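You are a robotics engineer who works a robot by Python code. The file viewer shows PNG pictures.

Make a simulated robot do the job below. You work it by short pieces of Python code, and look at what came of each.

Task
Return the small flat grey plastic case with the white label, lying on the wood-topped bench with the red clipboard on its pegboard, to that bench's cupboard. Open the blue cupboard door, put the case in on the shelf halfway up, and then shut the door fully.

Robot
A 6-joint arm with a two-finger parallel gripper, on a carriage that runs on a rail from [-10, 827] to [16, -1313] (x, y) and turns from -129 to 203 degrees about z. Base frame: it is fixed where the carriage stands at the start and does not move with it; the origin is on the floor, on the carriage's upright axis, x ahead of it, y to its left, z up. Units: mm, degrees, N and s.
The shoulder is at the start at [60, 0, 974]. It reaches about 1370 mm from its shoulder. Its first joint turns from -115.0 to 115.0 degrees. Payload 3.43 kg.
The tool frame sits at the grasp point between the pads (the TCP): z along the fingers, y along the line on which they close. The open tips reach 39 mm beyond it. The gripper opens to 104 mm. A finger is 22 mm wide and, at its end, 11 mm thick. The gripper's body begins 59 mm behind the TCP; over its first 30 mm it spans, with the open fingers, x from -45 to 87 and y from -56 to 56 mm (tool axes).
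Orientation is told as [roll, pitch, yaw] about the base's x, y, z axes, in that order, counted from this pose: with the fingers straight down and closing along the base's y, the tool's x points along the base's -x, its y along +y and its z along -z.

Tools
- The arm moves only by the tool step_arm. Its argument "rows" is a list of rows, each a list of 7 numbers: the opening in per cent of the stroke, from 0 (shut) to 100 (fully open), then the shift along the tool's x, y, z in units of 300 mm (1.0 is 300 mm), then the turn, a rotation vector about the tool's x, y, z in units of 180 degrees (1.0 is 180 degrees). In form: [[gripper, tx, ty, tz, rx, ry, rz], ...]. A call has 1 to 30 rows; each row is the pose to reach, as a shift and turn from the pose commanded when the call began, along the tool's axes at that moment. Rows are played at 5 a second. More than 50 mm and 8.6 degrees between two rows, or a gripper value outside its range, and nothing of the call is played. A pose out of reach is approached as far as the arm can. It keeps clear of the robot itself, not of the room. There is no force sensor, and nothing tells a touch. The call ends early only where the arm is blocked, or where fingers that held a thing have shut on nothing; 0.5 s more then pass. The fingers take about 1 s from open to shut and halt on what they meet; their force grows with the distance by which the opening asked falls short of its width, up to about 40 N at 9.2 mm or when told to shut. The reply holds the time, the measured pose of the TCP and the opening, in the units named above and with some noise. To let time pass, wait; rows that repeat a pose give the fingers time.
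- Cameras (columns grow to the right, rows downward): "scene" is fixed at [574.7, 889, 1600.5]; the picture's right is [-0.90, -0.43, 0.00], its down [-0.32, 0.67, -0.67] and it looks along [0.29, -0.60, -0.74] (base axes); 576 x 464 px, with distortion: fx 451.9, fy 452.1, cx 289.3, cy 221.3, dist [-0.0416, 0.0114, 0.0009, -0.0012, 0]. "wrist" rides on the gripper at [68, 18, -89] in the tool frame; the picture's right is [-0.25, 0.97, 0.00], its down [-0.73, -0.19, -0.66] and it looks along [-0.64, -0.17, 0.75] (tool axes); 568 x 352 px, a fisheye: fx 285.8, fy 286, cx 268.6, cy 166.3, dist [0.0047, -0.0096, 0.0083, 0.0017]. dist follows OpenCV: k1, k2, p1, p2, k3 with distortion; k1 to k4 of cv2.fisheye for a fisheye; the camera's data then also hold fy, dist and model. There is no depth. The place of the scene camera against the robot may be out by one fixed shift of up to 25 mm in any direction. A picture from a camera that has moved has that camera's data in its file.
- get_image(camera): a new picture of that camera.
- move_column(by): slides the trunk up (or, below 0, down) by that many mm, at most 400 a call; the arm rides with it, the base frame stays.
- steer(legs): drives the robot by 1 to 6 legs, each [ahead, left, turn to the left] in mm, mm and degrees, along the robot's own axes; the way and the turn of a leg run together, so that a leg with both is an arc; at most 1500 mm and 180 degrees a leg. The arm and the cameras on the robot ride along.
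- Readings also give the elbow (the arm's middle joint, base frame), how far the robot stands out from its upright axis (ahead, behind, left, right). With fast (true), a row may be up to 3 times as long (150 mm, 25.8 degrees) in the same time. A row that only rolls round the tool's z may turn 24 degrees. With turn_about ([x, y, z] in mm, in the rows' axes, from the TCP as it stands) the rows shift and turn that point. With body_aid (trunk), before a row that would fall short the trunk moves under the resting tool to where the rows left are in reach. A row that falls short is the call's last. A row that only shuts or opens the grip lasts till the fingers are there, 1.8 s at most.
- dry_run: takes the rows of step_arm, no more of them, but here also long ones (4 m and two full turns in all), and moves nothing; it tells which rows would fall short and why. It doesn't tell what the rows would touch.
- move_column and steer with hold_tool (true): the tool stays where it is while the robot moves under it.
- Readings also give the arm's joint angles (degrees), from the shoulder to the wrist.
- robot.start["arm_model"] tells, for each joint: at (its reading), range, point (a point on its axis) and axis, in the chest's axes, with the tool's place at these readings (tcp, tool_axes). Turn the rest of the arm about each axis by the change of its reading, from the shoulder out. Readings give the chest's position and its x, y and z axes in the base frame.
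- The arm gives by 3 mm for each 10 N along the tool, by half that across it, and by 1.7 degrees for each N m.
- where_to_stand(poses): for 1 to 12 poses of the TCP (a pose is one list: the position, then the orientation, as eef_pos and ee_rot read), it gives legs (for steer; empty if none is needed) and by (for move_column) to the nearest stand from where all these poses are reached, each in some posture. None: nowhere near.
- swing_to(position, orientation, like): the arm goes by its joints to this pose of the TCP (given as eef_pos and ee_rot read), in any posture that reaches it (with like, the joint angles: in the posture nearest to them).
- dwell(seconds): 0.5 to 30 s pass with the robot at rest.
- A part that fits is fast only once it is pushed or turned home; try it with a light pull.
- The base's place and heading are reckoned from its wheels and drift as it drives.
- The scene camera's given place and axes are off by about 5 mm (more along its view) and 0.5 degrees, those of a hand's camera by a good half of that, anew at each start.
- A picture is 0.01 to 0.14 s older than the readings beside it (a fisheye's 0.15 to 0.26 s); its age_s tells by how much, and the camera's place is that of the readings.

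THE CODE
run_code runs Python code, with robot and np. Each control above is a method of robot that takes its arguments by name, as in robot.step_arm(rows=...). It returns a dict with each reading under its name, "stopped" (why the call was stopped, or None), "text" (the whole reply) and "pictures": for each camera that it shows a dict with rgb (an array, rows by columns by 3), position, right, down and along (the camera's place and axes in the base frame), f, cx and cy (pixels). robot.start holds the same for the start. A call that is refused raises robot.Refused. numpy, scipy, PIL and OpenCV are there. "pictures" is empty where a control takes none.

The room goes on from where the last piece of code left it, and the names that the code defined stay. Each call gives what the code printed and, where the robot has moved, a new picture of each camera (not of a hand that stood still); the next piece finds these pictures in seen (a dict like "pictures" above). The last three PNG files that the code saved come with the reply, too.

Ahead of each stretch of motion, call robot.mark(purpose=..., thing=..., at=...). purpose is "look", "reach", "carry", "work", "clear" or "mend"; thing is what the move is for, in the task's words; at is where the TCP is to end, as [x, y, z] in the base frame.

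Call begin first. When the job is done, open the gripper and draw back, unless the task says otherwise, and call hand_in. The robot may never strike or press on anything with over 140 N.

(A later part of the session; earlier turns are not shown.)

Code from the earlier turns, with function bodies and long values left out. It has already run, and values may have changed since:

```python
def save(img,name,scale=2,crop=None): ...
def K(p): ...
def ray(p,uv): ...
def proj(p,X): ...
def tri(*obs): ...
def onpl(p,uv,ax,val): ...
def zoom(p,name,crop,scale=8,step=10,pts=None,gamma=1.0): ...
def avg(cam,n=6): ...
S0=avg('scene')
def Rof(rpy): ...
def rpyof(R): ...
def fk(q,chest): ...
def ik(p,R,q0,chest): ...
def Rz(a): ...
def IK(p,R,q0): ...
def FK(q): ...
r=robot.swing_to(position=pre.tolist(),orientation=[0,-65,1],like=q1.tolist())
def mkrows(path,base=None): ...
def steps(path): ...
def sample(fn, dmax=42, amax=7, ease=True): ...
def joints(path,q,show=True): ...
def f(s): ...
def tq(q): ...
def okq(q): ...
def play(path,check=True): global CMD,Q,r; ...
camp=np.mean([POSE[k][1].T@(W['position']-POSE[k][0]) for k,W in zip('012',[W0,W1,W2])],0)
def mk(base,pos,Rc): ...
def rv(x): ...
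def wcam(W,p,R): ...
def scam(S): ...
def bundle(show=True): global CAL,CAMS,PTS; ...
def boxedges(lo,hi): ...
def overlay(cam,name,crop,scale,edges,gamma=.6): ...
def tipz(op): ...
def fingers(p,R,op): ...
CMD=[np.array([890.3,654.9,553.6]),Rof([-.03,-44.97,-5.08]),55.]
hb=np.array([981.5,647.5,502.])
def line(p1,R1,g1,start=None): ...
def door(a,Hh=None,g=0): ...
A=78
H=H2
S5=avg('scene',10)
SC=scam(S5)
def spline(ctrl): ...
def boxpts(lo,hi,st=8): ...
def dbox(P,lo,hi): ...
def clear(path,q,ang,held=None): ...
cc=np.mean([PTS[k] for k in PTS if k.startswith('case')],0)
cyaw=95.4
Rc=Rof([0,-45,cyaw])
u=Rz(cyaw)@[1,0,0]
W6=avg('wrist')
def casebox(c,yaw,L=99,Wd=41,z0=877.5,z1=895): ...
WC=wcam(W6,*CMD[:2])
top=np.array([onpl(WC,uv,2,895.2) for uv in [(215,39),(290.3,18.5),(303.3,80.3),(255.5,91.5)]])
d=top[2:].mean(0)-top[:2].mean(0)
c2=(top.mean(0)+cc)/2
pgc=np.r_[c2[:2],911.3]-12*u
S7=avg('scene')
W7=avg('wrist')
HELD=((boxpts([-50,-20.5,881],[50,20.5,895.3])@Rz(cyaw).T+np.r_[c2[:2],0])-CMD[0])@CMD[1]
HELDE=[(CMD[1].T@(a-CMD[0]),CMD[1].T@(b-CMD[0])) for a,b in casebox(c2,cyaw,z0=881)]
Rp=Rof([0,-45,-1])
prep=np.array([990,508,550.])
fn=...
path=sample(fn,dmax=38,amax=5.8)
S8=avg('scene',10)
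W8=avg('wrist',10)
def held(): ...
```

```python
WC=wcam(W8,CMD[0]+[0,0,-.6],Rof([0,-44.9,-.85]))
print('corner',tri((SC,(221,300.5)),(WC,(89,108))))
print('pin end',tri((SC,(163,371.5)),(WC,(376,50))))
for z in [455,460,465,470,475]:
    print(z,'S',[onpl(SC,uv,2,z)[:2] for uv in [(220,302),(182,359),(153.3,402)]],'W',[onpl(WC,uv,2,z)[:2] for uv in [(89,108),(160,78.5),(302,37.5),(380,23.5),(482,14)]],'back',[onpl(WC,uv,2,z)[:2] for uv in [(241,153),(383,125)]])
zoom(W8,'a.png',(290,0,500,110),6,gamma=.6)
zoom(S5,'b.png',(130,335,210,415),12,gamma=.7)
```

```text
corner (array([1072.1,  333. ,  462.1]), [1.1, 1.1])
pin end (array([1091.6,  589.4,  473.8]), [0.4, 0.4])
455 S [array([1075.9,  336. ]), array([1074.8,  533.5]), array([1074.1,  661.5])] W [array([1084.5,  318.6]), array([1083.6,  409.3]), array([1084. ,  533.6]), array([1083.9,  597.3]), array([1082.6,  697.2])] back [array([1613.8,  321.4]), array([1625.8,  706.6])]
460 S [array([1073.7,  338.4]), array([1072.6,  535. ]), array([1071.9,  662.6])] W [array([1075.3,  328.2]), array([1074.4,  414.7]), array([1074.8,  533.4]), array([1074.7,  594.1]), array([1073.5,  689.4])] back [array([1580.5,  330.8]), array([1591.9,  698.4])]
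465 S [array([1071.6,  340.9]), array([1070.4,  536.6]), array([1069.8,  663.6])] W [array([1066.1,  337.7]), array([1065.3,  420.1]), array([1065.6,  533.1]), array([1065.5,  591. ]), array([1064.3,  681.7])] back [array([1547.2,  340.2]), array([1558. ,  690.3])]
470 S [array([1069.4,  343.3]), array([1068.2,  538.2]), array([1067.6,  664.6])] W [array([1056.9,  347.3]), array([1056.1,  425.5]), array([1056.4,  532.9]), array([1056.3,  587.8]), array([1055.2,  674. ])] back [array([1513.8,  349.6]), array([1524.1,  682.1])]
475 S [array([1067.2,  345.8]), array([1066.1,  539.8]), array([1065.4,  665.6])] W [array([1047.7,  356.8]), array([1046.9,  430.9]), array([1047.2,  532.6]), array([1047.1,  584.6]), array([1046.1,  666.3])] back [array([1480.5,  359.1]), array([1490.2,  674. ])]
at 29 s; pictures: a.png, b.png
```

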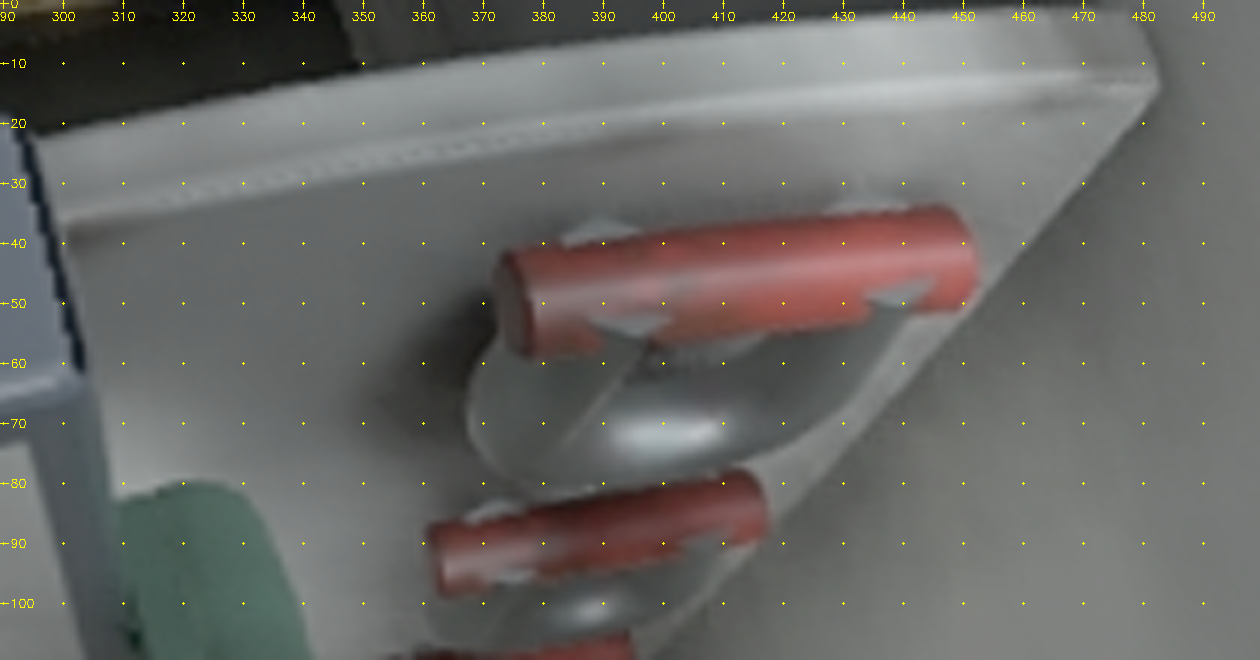

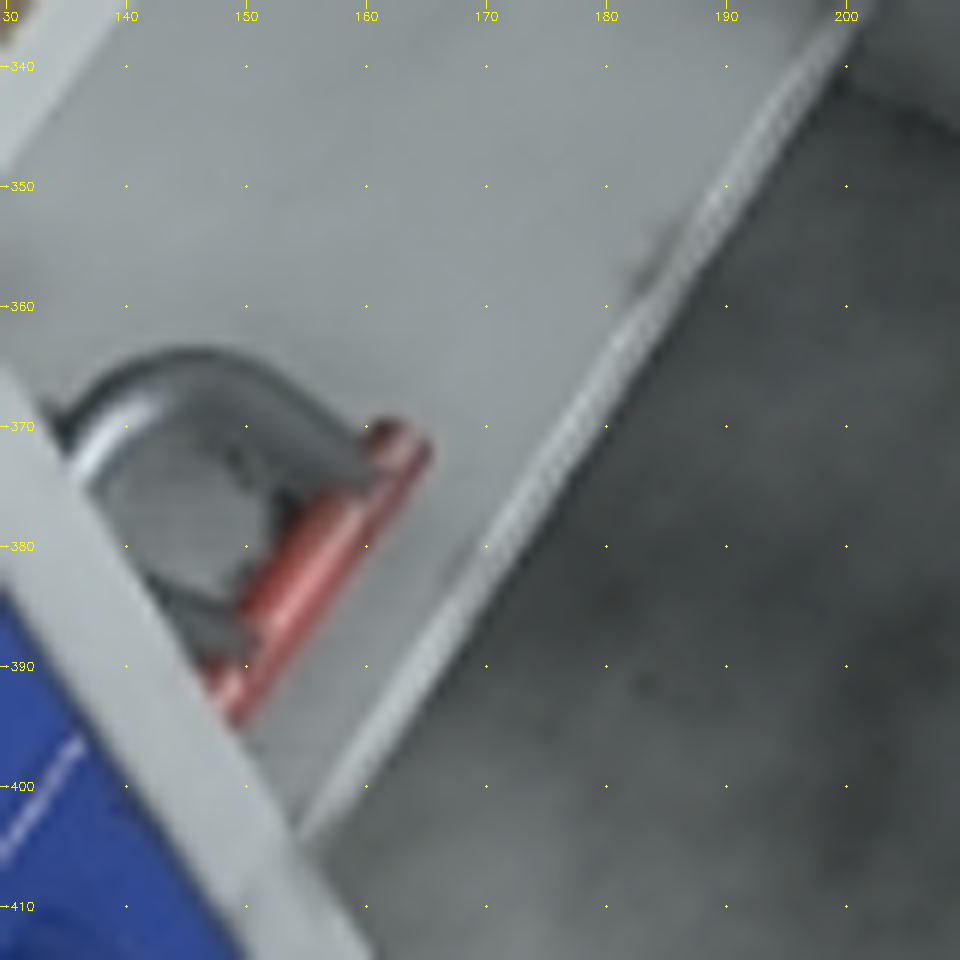

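```python
SHZ=463
pp=np.array([1148,492,492.]);Rp=Rof([0,-45,0])
fn=spline([[1075,499,522,-45,-.5,0],[1146,492,522,-45,0,0],[1148,492,503,-45,0,0]])
path=sample(fn,dmax=28)+[(pp+[0,0,z],Rp,0) for z in (6,2.5,0)]
for p_,_,_ in path: print(p_)
clear(path,Q,A,HELD)
robot.mark(purpose="carry",thing="small flat grey plastic case",at=pp.tolist())
play(path)
S9=avg('scene',8);W9=avg('wrist',8)
print(FK(Q)[0],W9['position']-CMD[1]@camp)
overlay(wcam(W9,*CMD[:2]),'a.png',(100,0,568,220),3,held(),gamma=.5)
overlay(scam(S9),'b.png',(110,200,300,420),5,held(),gamma=.6)
```

```text
[1000.   506.9  546.8]
[1020.1  504.8  541. ]
[1045.4  502.2  534.6]
[1071.   499.6  529. ]
[1096.6  497.   523.8]
[1122.2  494.4  518.2]
[1141.8  492.5  511. ]
[1148.  492.  503.]
[1148.  492.  498.]
[1148.   492.   494.5]
[1148.  492.  492.]
[((-1.3, 10), ('case', 'shelf')), ((1.4, 10), ('fing', 'shelf')), ((32.5, 10), ('body', 'shackle')), ((32.9, 7), ('fore', 'lintel')), ((42.3, 10), ('body', 'shelf')), ((46.9, 6), ('fore', 'top')), ((47.4, 0), ('wrist', 'door')), ((48.9, 3), ('fing', 'shackle')), ((50.0, 10), ('fore', 'door')), ((59.4, 1), ('case', 'shackle')), ((67.1, 0), ('body', 'door')), ((68.9, 5), ('wrist', 'lintel'))]
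stopped None | t 31.1 pos [1148.6, 491.9, 495.1] rot [0.3, -45.0, -0.2] open 42.0 q [-4.6, 81.4, 0.0, 70.7, 12.2, -17.3, -7.9] chest [-4.4, 407.3, 974.9]
   cmd [1148.  492.  492.] [  0. -45.   0.] err [ 0.6 -0.1  3.1]
[1148.5  493.8  495.2] [1147.2  493.1  495.4]
at 31 s; pictures: scene, wrist, a.png, b.png
```

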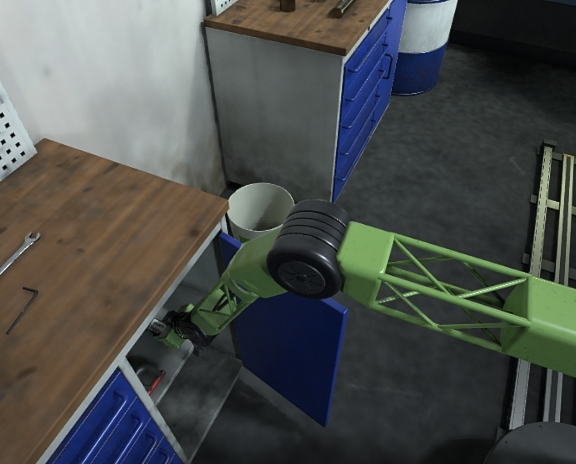

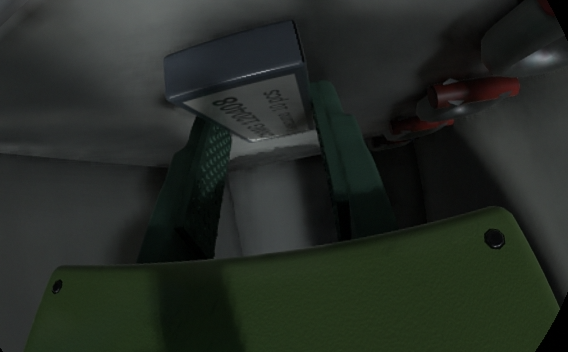

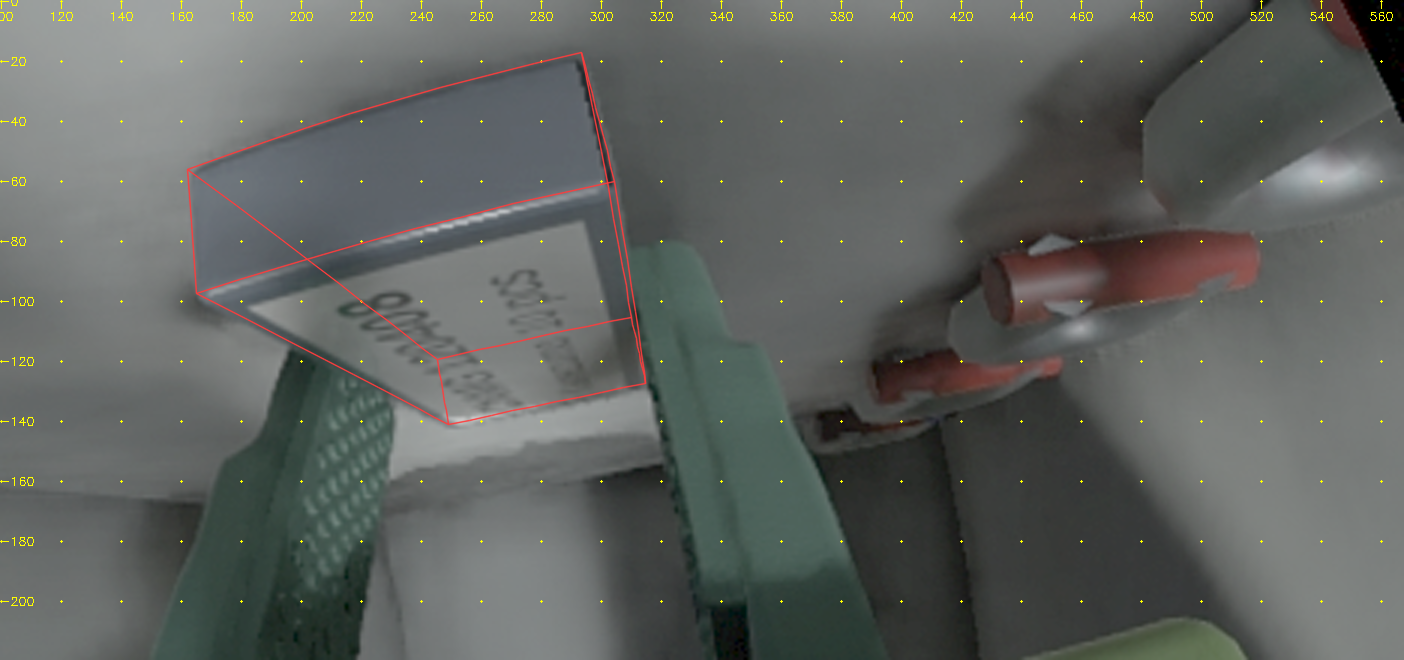

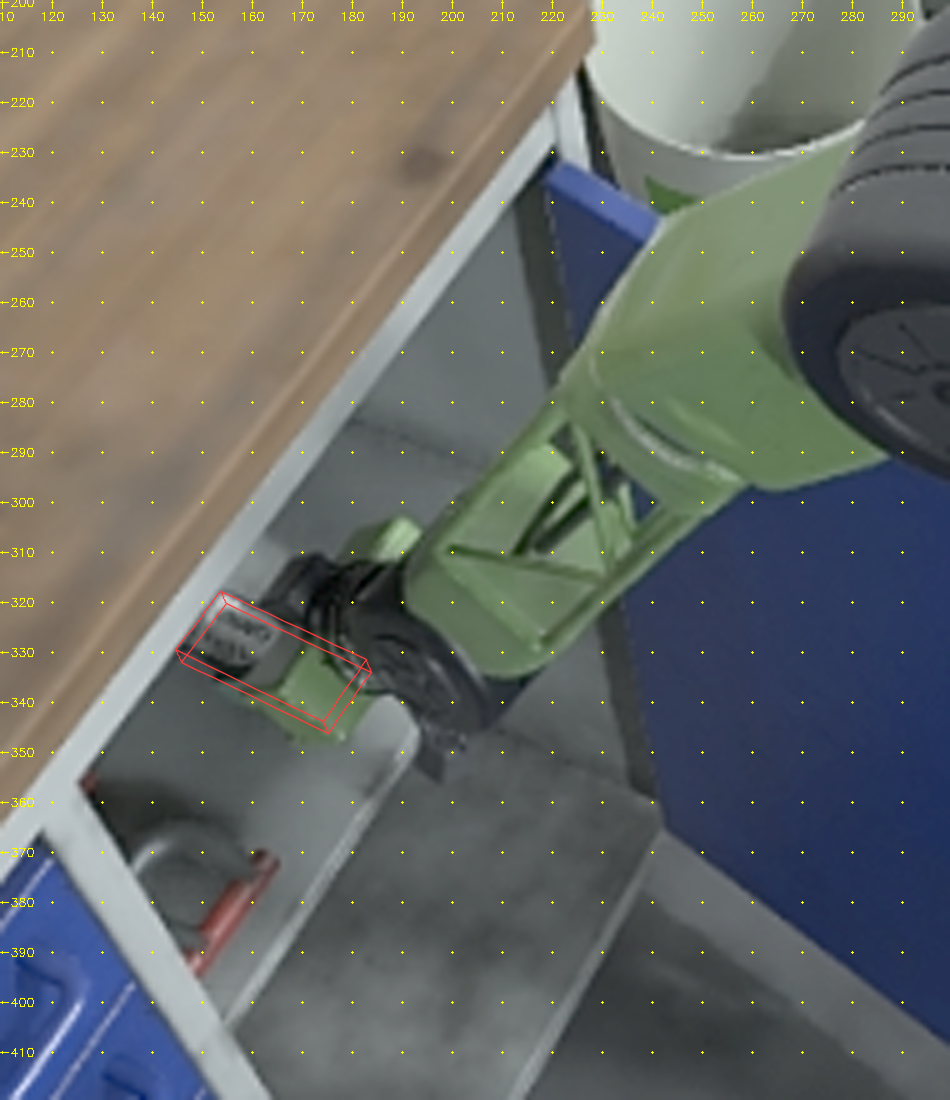

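```python
SHZ=465
Rh2=Rof([0,-36,-3]);hb2=np.array([981.5,647.5,520.]);pg2=hb2-3*Rh2[:,2]
def door2(a,g=0): return H+Rz(a)@(pg2-H),Rz(a)@Rh2,g
pgo,Rgo,_=door2(A);n_=Rz(A-3)@[1,0,0];print(pgo)
pre2=pgo-44*n_+[0,0,18]
keep=list(CMD)
CMD=[pp+[0,0,3.5],Rp,56.]
fn=spline([[1135,493,535,-45,0,56],[1040,500,545,-44,0,56],[860,530,545,-40,0,50],[680,560,545,-36,2,45],[585,500,545,-36,12,45],[585,385,545,-36,35,45],[635,325,542,-36,58,45],[685,311,540,-36,72,45],[*pre2,-36,A-3,45]])
path2=sample(fn,dmax=42,amax=7);print(len(path2),steps(path2));joints(path2,Q);clear(path2,Q,A)
CMD=keep
print(robot.dry_run(rows=mkrows(path2))['text'])
clear([door2(A,40)],[18,74,0,116,-80,-46,-15],A);clear([door2(0,40)],[-17,75,0,93,28,-35,-7],0)
_=joints([door2(a) for a in np.linspace(A,0,14)],[18,74,0,116,-80,-46,-15])
```

```text
[708.6 361.2 522.4]
25 (np.float64(40.70170971422884), np.float64(6.783749932530107))
[1140.7  492.6  510. ] [  0. -45.   0.] 56 [ -4.6  79.8   0.   73.2  11.8 -18.2  -7.6] 
[1115.2  494.7  529.5] [  0.  -44.7   0. ] 56 [ -4.9  77.1   0.   78.8  10.8 -20.9  -6.3] 
[1076.   498.4  539.2] [  0.  -44.2   0. ] 56 [ -5.3  74.8   0.   85.7   9.9 -24.9  -4.7] 
[1035.7  503.   542.4] [  0.  -43.6   0. ] 55 [ -5.9  73.2   0.   91.8   9.4 -28.7  -3.5] 
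[995.4 508.4 543.9] [ -0.  -42.9   0. ] 54 [ -6.6  71.9   0.   97.5   9.2 -32.4  -2.5] 
[955.2 514.5 544.6] [ -0.  -42.1   0. ] 53 [ -7.4  70.9   0.  102.8   9.1 -35.9  -1.5] 
[915.  520.9 544.9] [  0.  -41.2   0.1] 52 [ -8.3  70.2   0.  107.8   9.2 -39.3  -0.5] 
[874.8 527.5 545. ] [ -0.  -40.3   0.3] 51 [ -9.3  69.7   0.  112.6   9.2 -42.6   0.6] 
[834.7 534.2 545. ] [  0.  -39.4   0.5] 49 [-10.4  69.5   0.  117.2   9.3 -46.    1.7] 
[794.4 540.3 545. ] [  0.  -38.6   0.9] 48 [-11.6  69.5   0.  121.6   9.2 -49.5   2.8] 
[754.  544.8 545. ] [  0.  -37.7   1.5] 47 [-12.6  69.7   0.  126.    8.9 -53.2   3.9] 
[713.3 546.2 545. ] [  0.  -37.    2.6] 46 [-13.5  70.4   0.  130.4   8.2 -57.5   4.8] 
[673.  541.4 545. ] [  0.  -36.4   4.4] 45 [-13.6  71.4   0.  134.9   6.5 -62.5   4.9] 
[635.3 526.4 545. ] [  0.  -36.1   7.5] 45 [-12.1  73.    0.  139.4   3.2 -68.4   2.9] 
[605.8 498.9 545. ] [  0.  -36.   12.7] 45 [ -7.8  74.9   0.  143.1  -2.6 -73.9  -2.7] 
[590.9 463.9 545. ] [  0.  -36.   19.4] 45 [ -1.4  75.8   0.  144.7 -10.5 -75.5 -11.6] 
[587.8 431.4 544.9] [ -0.  -36.   26.2] 45 [  5.   75.6   0.  144.3 -18.2 -72.8 -19.9] 
[591.3 402.2 544.6] [  0.  -36.   32.9] 45 [ 10.4  74.6   0.  142.6 -25.6 -67.5 -26.4] 
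[599.5 377.3 544.1] [  0.  -36.   39.7] 45 [ 14.5  73.4   0.  139.9 -32.8 -61.  -30.4] 
[611.7 356.8 543.4] [  0.  -36.   46.5] 45 [ 17.5  72.1   0.  136.6 -40.3 -54.3 -31.9] 
[627.4 340.3 542.6] [  0.  -36.   53.3] 45 [ 19.3  71.    0.  132.8 -48.7 -48.1 -31. ] 
[646.2 327.3 541.7] [  0.  -36.   60.1] 45 [ 20.4  70.1   0.  128.6 -58.3 -42.9 -27.7] 
[667.7 318.1 540.8] [  0.  -36.   66.9] 45 [ 20.7  69.5   0.  124.1 -69.3 -38.9 -22.1] 
[686.8 315.6 540.3] [  0.  -36.   72.3] 45 [ 20.3  69.3   0.  120.4 -78.8 -36.8 -16.4] 
[697.2 318.7 540.4] [ -0. -36.  75.] 45 [ 19.7  69.2   0.  118.6 -83.3 -36.2 -13.3] 
[((15.3, 0), ('fing', 'shelf')), ((21.9, 24), ('fing', 'handle')), ((35.0, 0), ('fore', 'lintel')), ((41.6, 8), ('wrist', 'door')), ((43.0, 2), ('fing', 'shackle')), ((43.1, 0), ('body', 'shackle')), ((47.9, 0), ('fore', 'top')), ((52.4, 0), ('fore', 'door')), ((53.1, 24), ('fing', 'door')), ((58.5, 24), ('body', 'handle')), ((58.6, 9), ('body', 'door')), ((59.1, 0), ('body', 'shelf')), ((60.2, 1), ('wrist', 'lintel'))]
every row is in reach
[((9.8, 0), ('fing', 'door')), ((13.2, 0), ('fing', 'handle')), ((14.3, 0), ('body', 'handle')), ((34.0, 0), ('body', 'door'))]
[((9.8, 0), ('fing', 'door')), ((9.8, 0), ('fing', 'sideL')), ((13.2, 0), ('fing', 'handle')), ((14.3, 0), ('body', 'handle')), ((26.4, 0), ('body', 'drawerh')), ((34.0, 0), ('body', 'door')), ((34.9, 0), ('body', 'sideL')), ((54.4, 0), ('fing', 'drawerh'))]
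[708.6 361.2 522.4] [  0. -36.  75.] 0 [ 15.8  70.8   0.  117.9 -78.4 -36.9 -14.6] 
[712.9 393.7 522.4] [  0. -36.  69.] 0 [ 12.7  70.9   0.  119.9 -67.5 -39.  -17.2] 
[720.5 425.6 522.4] [ -0. -36.  63.] 0 [  9.4  71.    0.  121.3 -57.9 -41.3 -17.8] 
[731.4 456.6 522.4] [  0. -36.  57.] 0 [  6.   71.1   0.  121.9 -49.4 -43.3 -16.8] 
[745.5 486.2 522.4] [  0. -36.  51.] 0 [  2.4  71.    0.  121.7 -41.7 -44.7 -14.5] 
[762.6 514.2 522.4] [  0. -36.  45.] 0 [ -1.   71.    0.  120.9 -34.7 -45.2 -11.5] 
[782.5 540.2 522.4] [ -0. -36.  39.] 0 [ -4.2  70.9   0.  119.3 -28.  -44.7  -8.1] 
[805.1 564.  522.4] [  0. -36.  33.] 0 [ -7.1  70.8   0.  117.1 -21.5 -43.2  -4.9] 
[830.  585.4 522.4] [ -0. -36.  27.] 0 [ -9.7  70.7   0.  114.2 -15.  -40.8  -2.2] 
[857.  604.  522.4] [  0. -36.  21.] 0 [-11.9  70.8   0.  110.8  -8.2 -37.6  -0.4] 
[885.8 619.6 522.4] [  0. -36.  15.] 0 [-13.6  71.1   0.  106.8  -0.8 -33.9   0.1] 
[916.1 632.2 522.4] [  0. -36.   9.] 0 [-14.9  71.6   0.  102.3   7.7 -30.   -1.4] 
[947.5 641.6 522.4] [  0. -36.   3.] 0 [-15.9  72.3   0.   97.4  18.2 -26.1  -5.4] 
[979.7 647.6 522.4] [  0. -36.  -3.] 0 [-16.5  73.2   0.   92.1  31.6 -22.7 -13.1]
at 31 s; pictures: scene, wrist
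```

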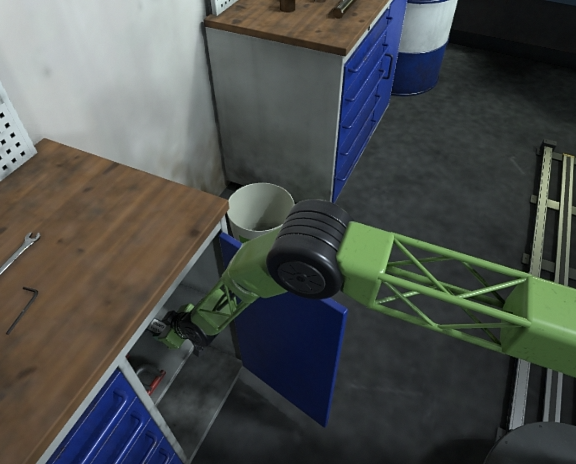

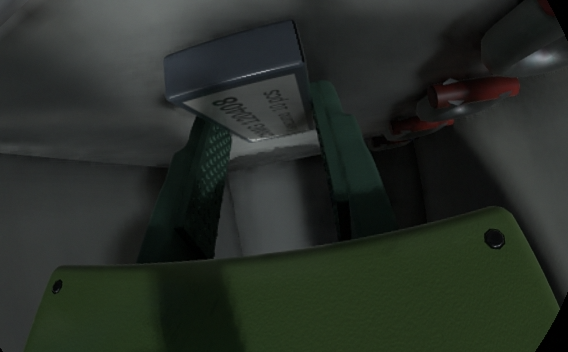

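```python
keep=list(CMD);CMD=[pp+[0,0,3.3],Rp,54.]
out=np.array([1000,508,544.])
ret=sample(spline([[1140,492.5,528,-45,0,54],[1080,498,544,-44.5,0,54],[*out,-43,0,54]]),dmax=32)
CMD=keep
path=[(pp+[0,0,3.3],Rp,36.),(pp+[0,0,3.3],Rp,54.)]+ret
robot.mark(purpose="clear",thing="small flat grey plastic case",at=out.tolist())
play(path)
S10=avg('scene',8);W10=avg('wrist',8)
cb=casebox(np.array([1160,492.5,0]),0,z0=465,z1=479.5)
overlay(wcam(W10,*CMD[:2]),'a.png',(60,0,520,220),3,cb,gamma=.5)
zoom(S10,'b.png',(110,260,260,420),6,gamma=.6)
```

```text
stopped None | t 33.6 pos [1001.1, 508.4, 544.7] rot [0.1, -43.2, -0.1] open 55.9 q [-6.6, 72.0, 0.0, 96.8, 9.3, -32.1, -2.5] chest [-4.0, 407.3, 974.8]
   cmd [1000.  508.  544.] [  0. -43.   0.] err [1.1 0.4 0.7]
at 34 s; pictures: scene, wrist, a.png, b.png
```

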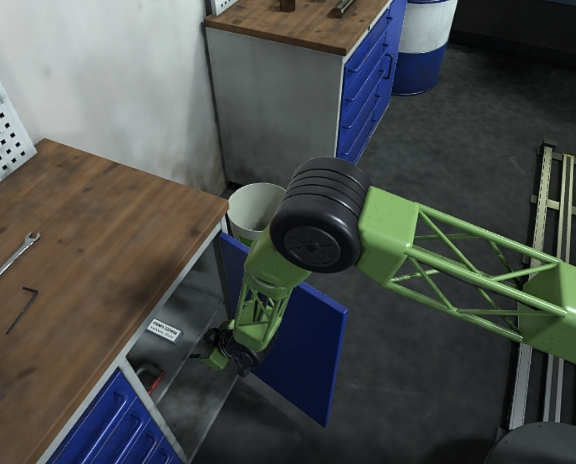

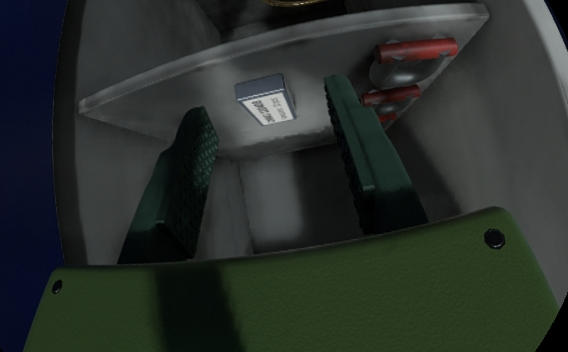

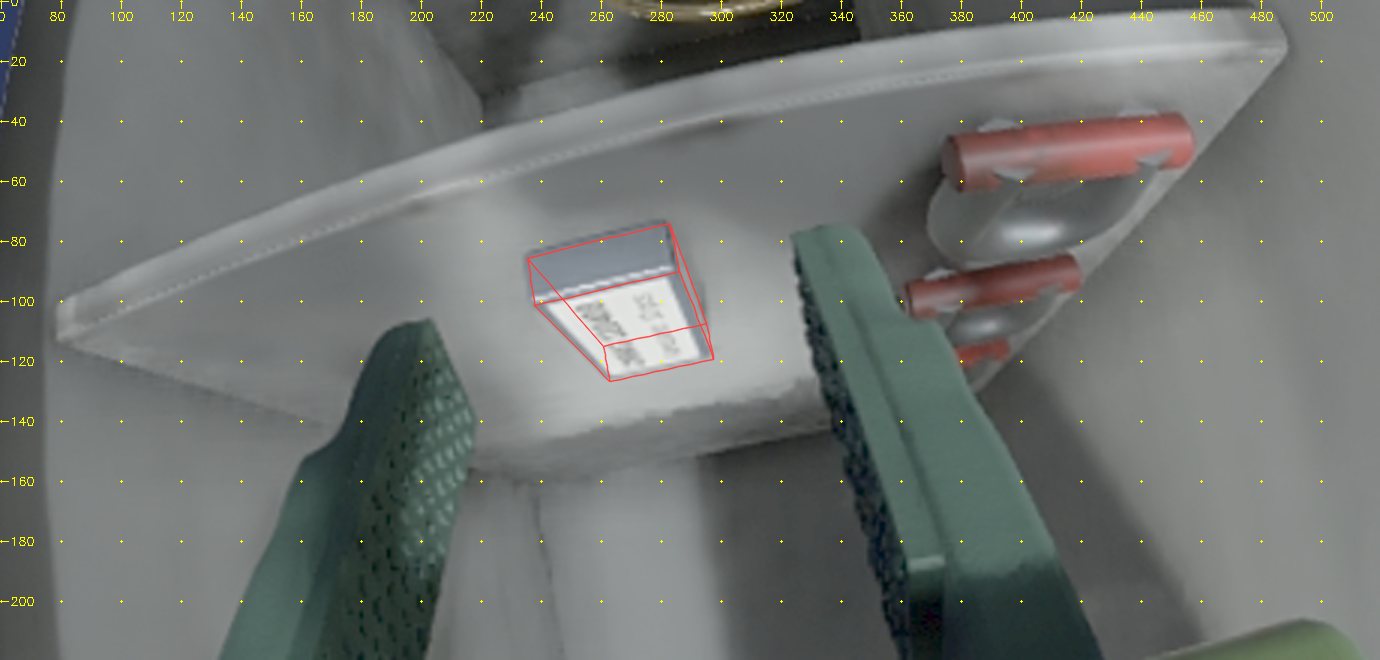

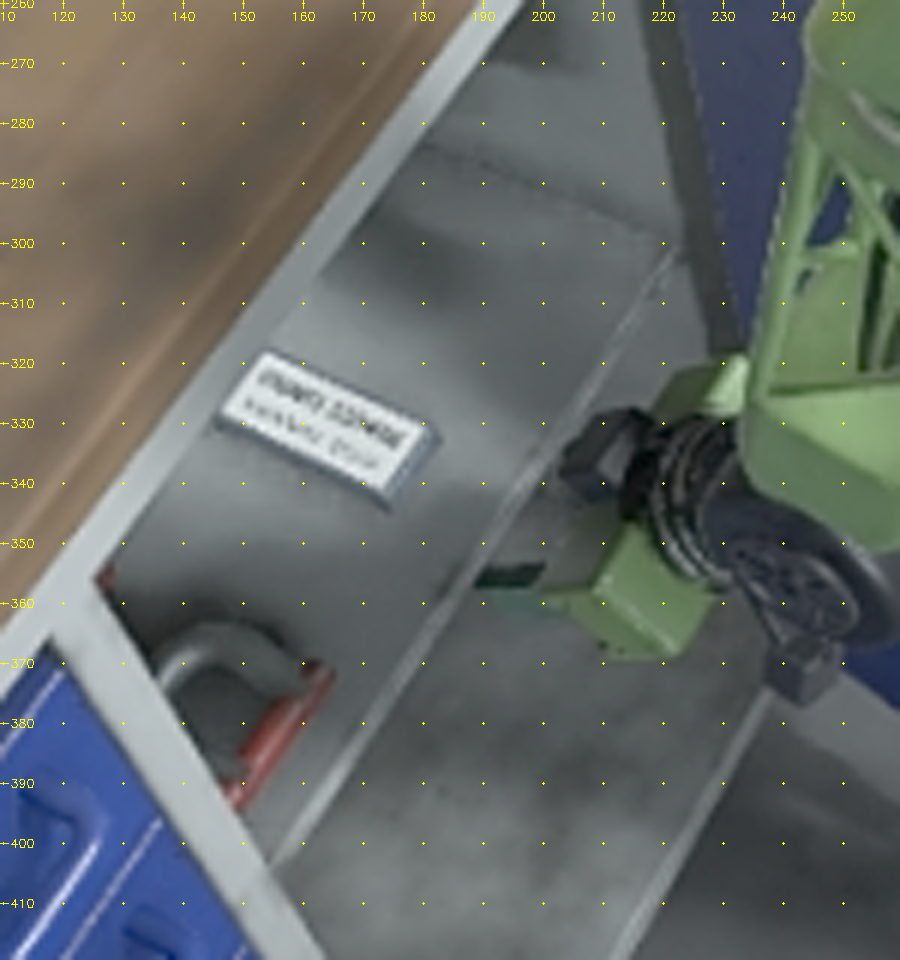

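```python
fn=spline([[930,520,545,-42,0,52],[830,540,545,-39,0,50],[680,560,545,-36,2,45],[595,500,545,-36,12,45],[595,385,545,-36,35,45],[637,327,542,-36,58,45],[685,313,540,-36,72,45],[*pre2,-36,A-3,45]])
path=sample(fn,dmax=40,amax=7);print(len(path),steps(path));qs=np.array(joints(path,Q,False));print(qs.min(0),qs.max(0));clear(path,Q,A)
robot.mark(purpose="reach",thing="blue cupboard door handle",at=pgo.round().tolist())
play(path)
W11=avg('wrist')
b_=H+Rz(A)@(hb-H)
overlay(wcam(W11,*CMD[:2]),'a.png',(130,0,430,280),3,[(b_-[0,0,55],b_+[0,0,55])],gamma=.5)
```

```text
21 (np.float64(39.34469138750642), np.float64(6.885874472548534))
[-13.8  69.2   0.   99.  -83.3 -74.  -31.1] [ 20.5  75.2   0.  143.6   9.8 -33.5   5.1]
[((21.4, 19), ('fing', 'handle')), ((44.5, 13), ('fing', 'door')), ((45.3, 4), ('wrist', 'door')), ((54.6, 11), ('fore', 'door')), ((58.5, 20), ('body', 'handle')), ((61.1, 8), ('body', 'door'))]
stopped None | t 38.3 pos [697.9, 319.1, 540.6] rot [0.0, -36.2, 75.2] open 47.0 q [19.7, 69.3, 0.0, 118.6, -83.4, -36.4, -13.4] chest [-4.1, 407.3, 974.8]
   cmd [697.2 318.7 540.4] [ -0. -36.  75.] err [0.7 0.4 0.2]
at 38 s; pictures: scene, wrist, a.png
```

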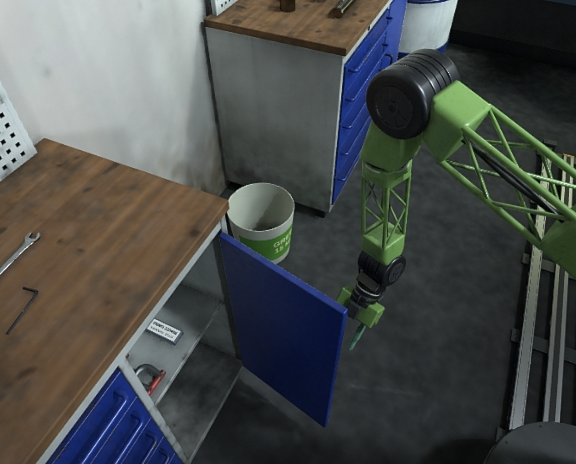

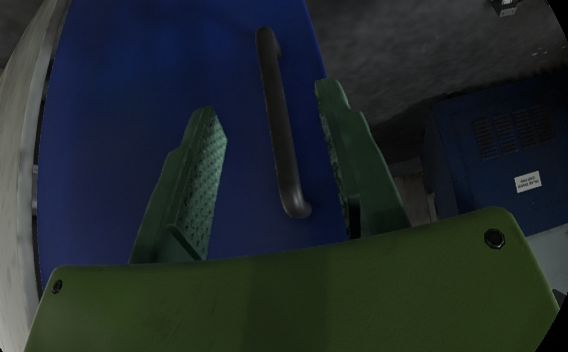

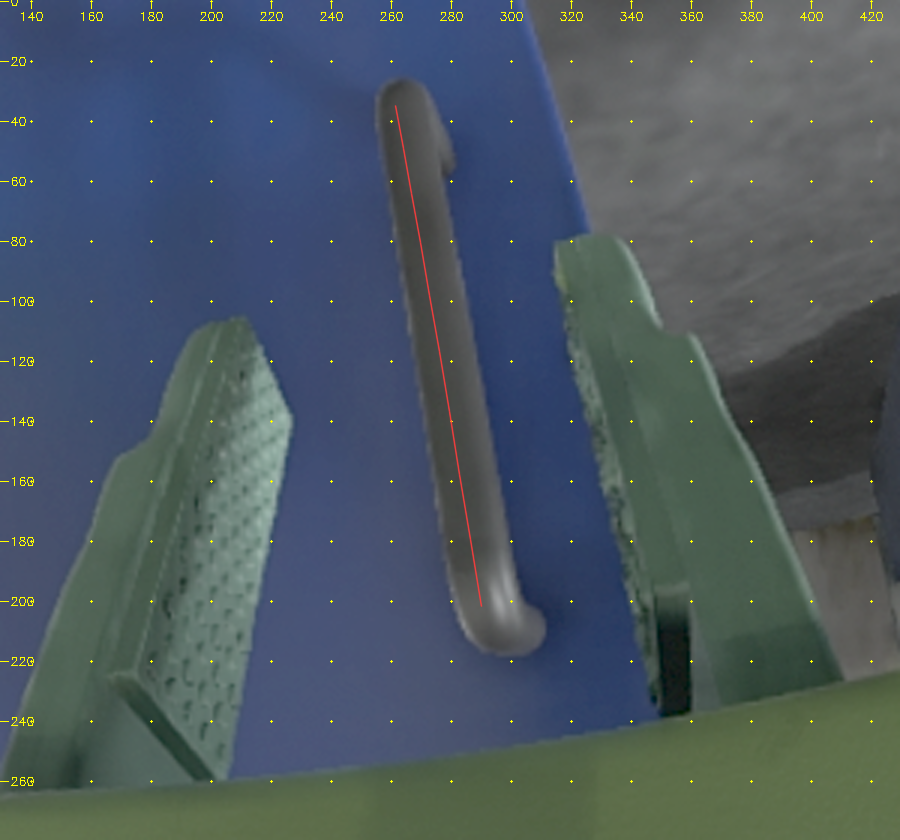

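```python
path=sample(line(pgo,Rgo,34),dmax=22)+[(pgo,Rgo,0)]
robot.mark(purpose="reach",thing="blue cupboard door handle",at=pgo.round().tolist())
play(path)
assert 9<r['opening']<16 and r['stopped'] is None
angs=[77,75,71.5]+list(np.arange(67,8,-4.5))+[5.5,3.2,1.6,0.5,-0.2,-0.6]
path=[door2(a) for a in angs]
robot.mark(purpose="work",thing="blue cupboard door",at=pg2.round().tolist())
play(path)
print(FK(Q)[0])
S12=avg('scene',8);W12=avg('wrist')
zoom(S12,'a.png',(105,335,260,464),7,gamma=.7)
zoom(W12,'b.png',(130,0,568,280),3,step=20,gamma=.6)
```

```text
stopped None | t 40.0 pos [708.1, 362.2, 519.8] rot [0.0, -36.1, 75.2] open 12.3 q [15.7, 71.0, 0.0, 117.9, -78.4, -37.0, -14.9] chest [-4.1, 407.3, 974.7]
   cmd [708.6 361.2 522.4] [  0. -36.  75.] err [-0.5  1.  -2.6]
stopped None | t 44.9 pos [981.8, 647.7, 520.6] rot [0.1, -35.7, -3.5] open 12.3 q [-16.6, 73.4, 0.0, 91.6, 33.1, -22.0, -14.1] chest [-3.9, 407.2, 974.7]
   cmd [983.  648.  522.4] [  0.  -36.   -3.6] err [-1.2 -0.3 -1.8]
[980.6 648.3 520.2]
at 45 s; pictures: scene, wrist, a.png, b.png
```

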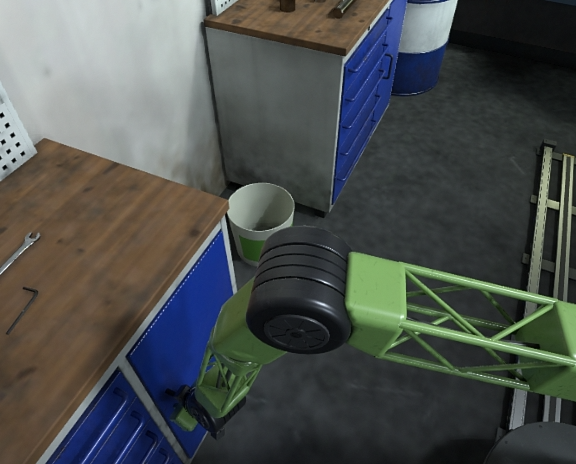

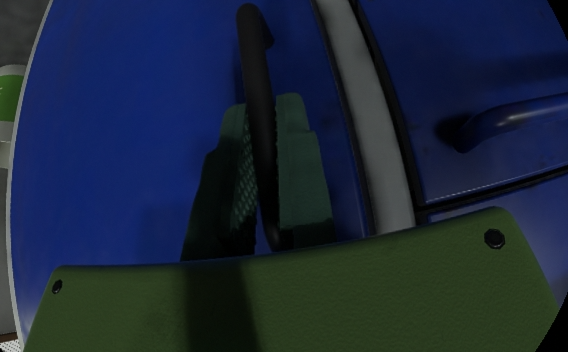

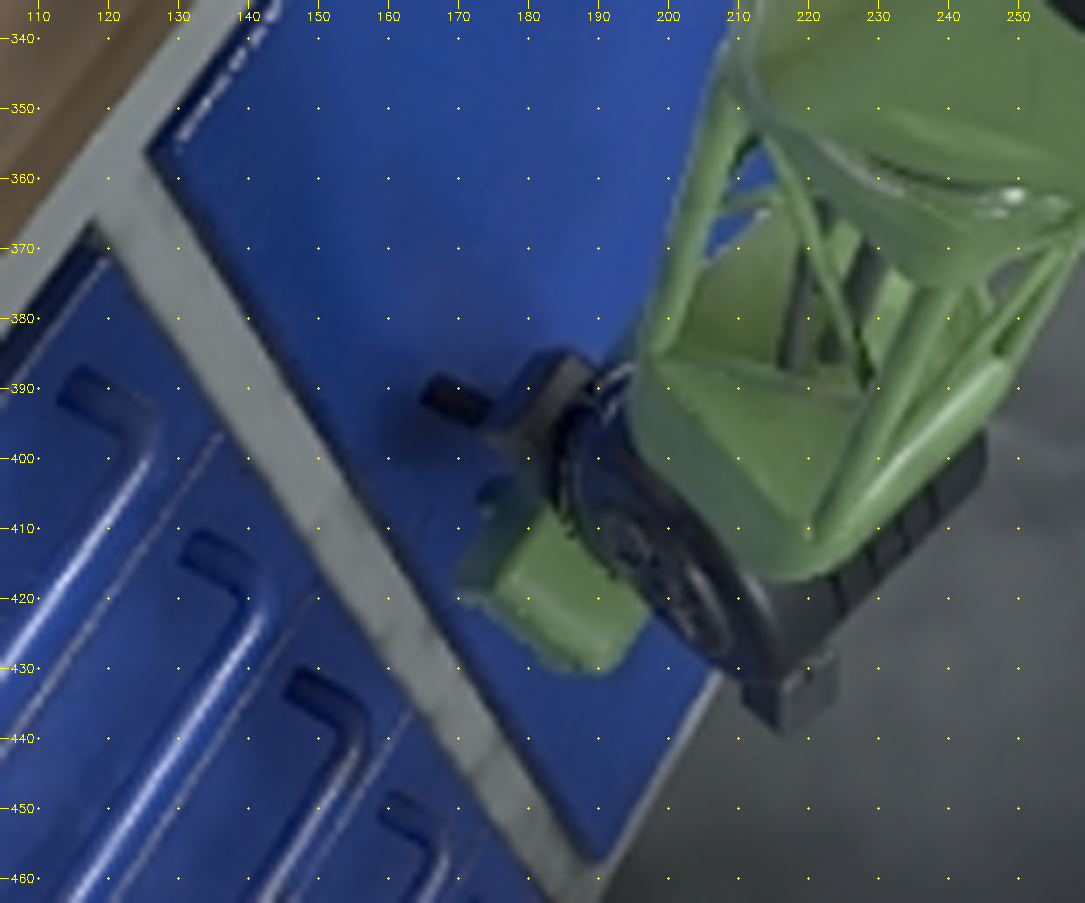

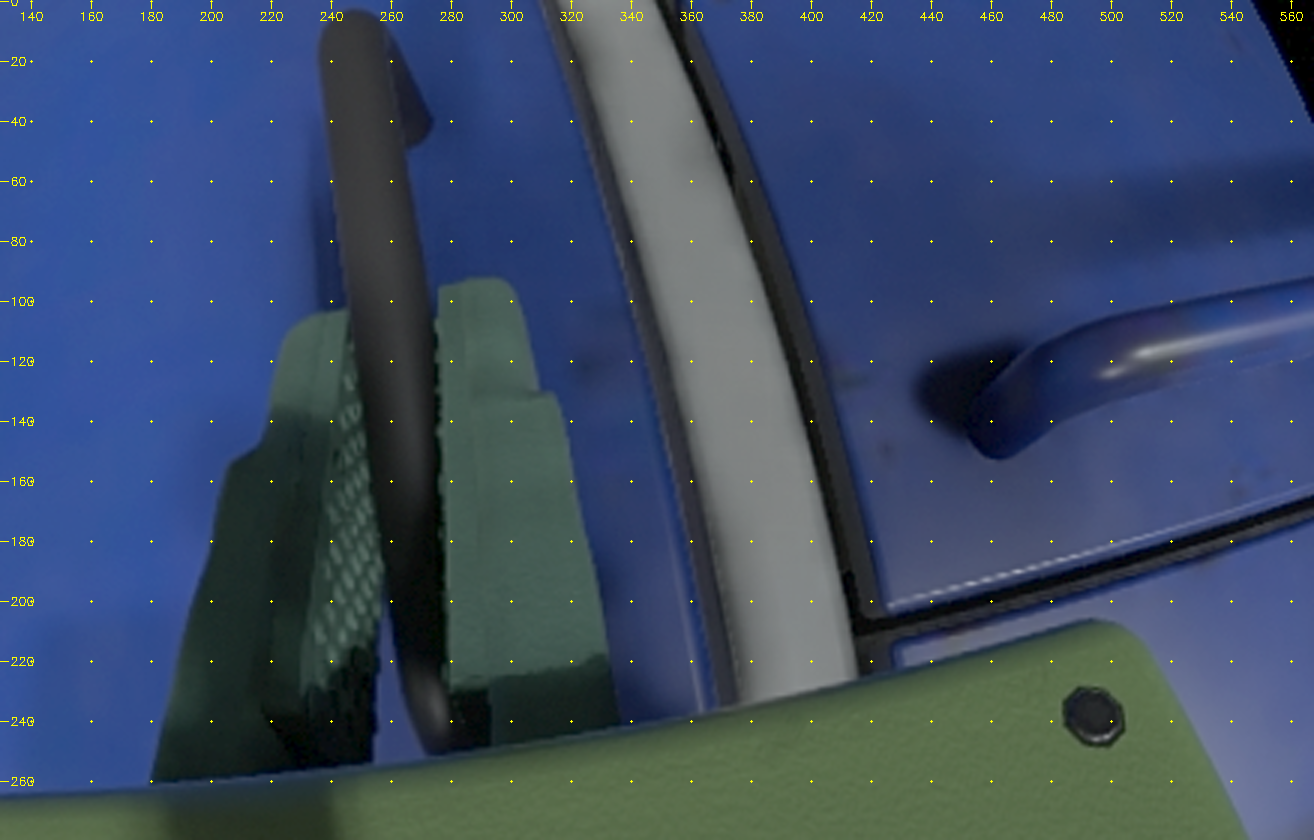

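```python
keep=list(CMD);CMD=[keep[0],keep[1],38.]
end=np.array([850,635,610.])
ret=sample(spline([[945,650,535,-36,-3.6,55],[895,645,570,-36,-2,100],[*end,-36,0,100]]),dmax=32)
CMD=keep
path=[(CMD[0],CMD[1],38.)]+ret
clear(path,Q,0)
robot.mark(purpose="clear",thing="blue cupboard door",at=end.tolist())
play(path)
S13=avg('scene',8)
c=lambda S:S['rgb'][335:464,105:205]
save((255*(np.hstack([c(S0),c(S13)])/255.)**.7).astype(np.uint8),'a.png',6)
```

```text
[((6.4, 0), ('fing', 'door')), ((6.7, 0), ('fing', 'sideL')), ((12.3, 0), ('fing', 'handle')), ((13.4, 0), ('body', 'handle')), ((25.6, 0), ('body', 'drawerh')), ((30.4, 0), ('body', 'door')), ((31.4, 0), ('body', 'sideL')), ((43.5, 3), ('fing', 'drawerh')), ((69.3, 0), ('wrist', 'drawerh'))]
stopped None | t 47.4 pos [849.8, 638.2, 608.8] rot [0.1, -35.9, 0.1] open 103.2 q [-18.3, 63.6, 0.0, 113.7, 20.1, -33.3, -1.5] chest [-4.0, 407.3, 974.7]
   cmd [850. 635. 610.] [  0. -36.   0.] err [-0.2  3.2 -1.2]
at 47 s; pictures: scene, wrist, a.png
```

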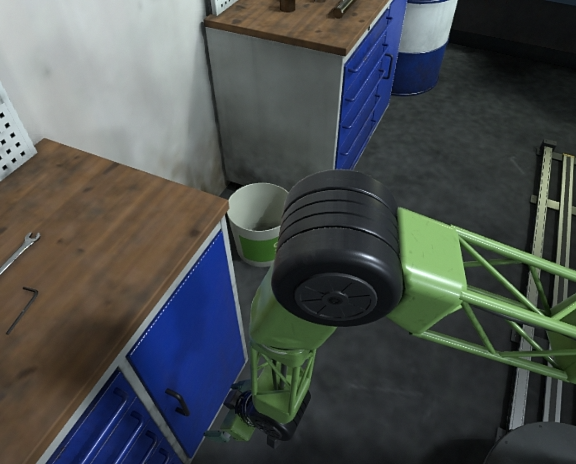

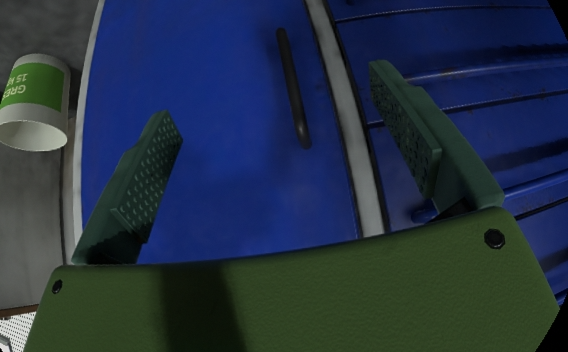

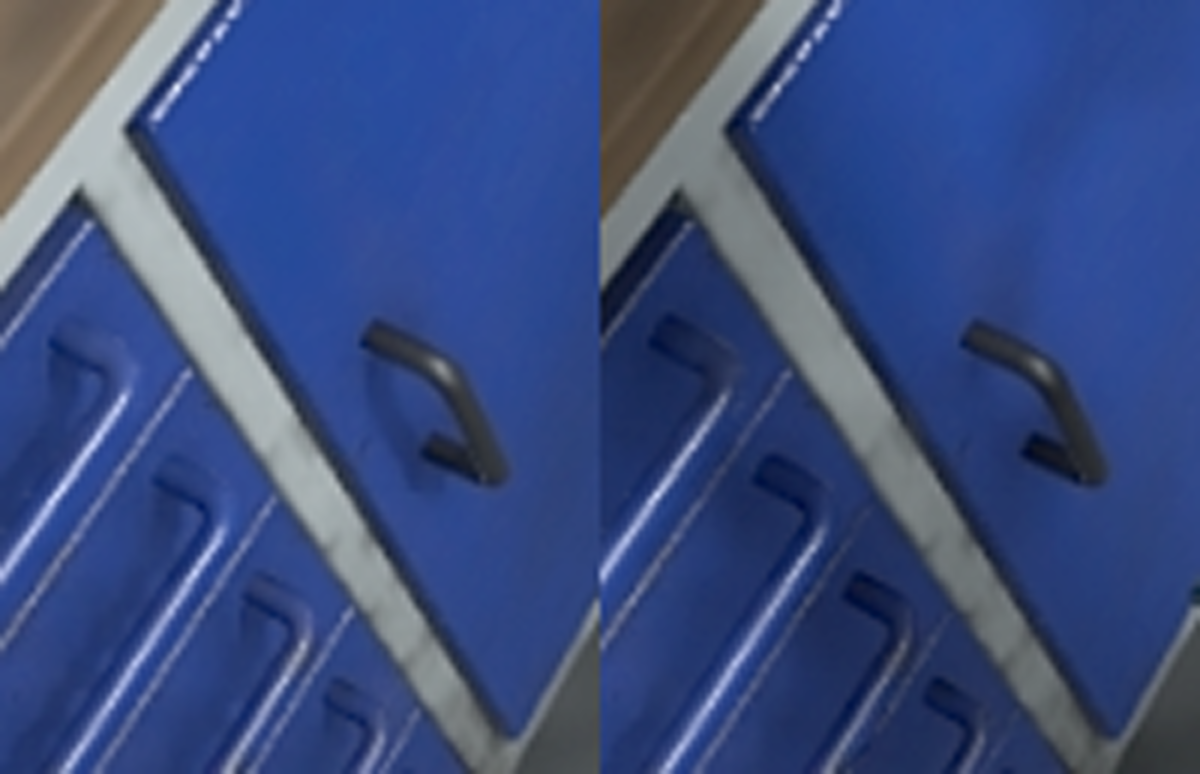

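Request:
hand_in()

```text
Handed in.
```

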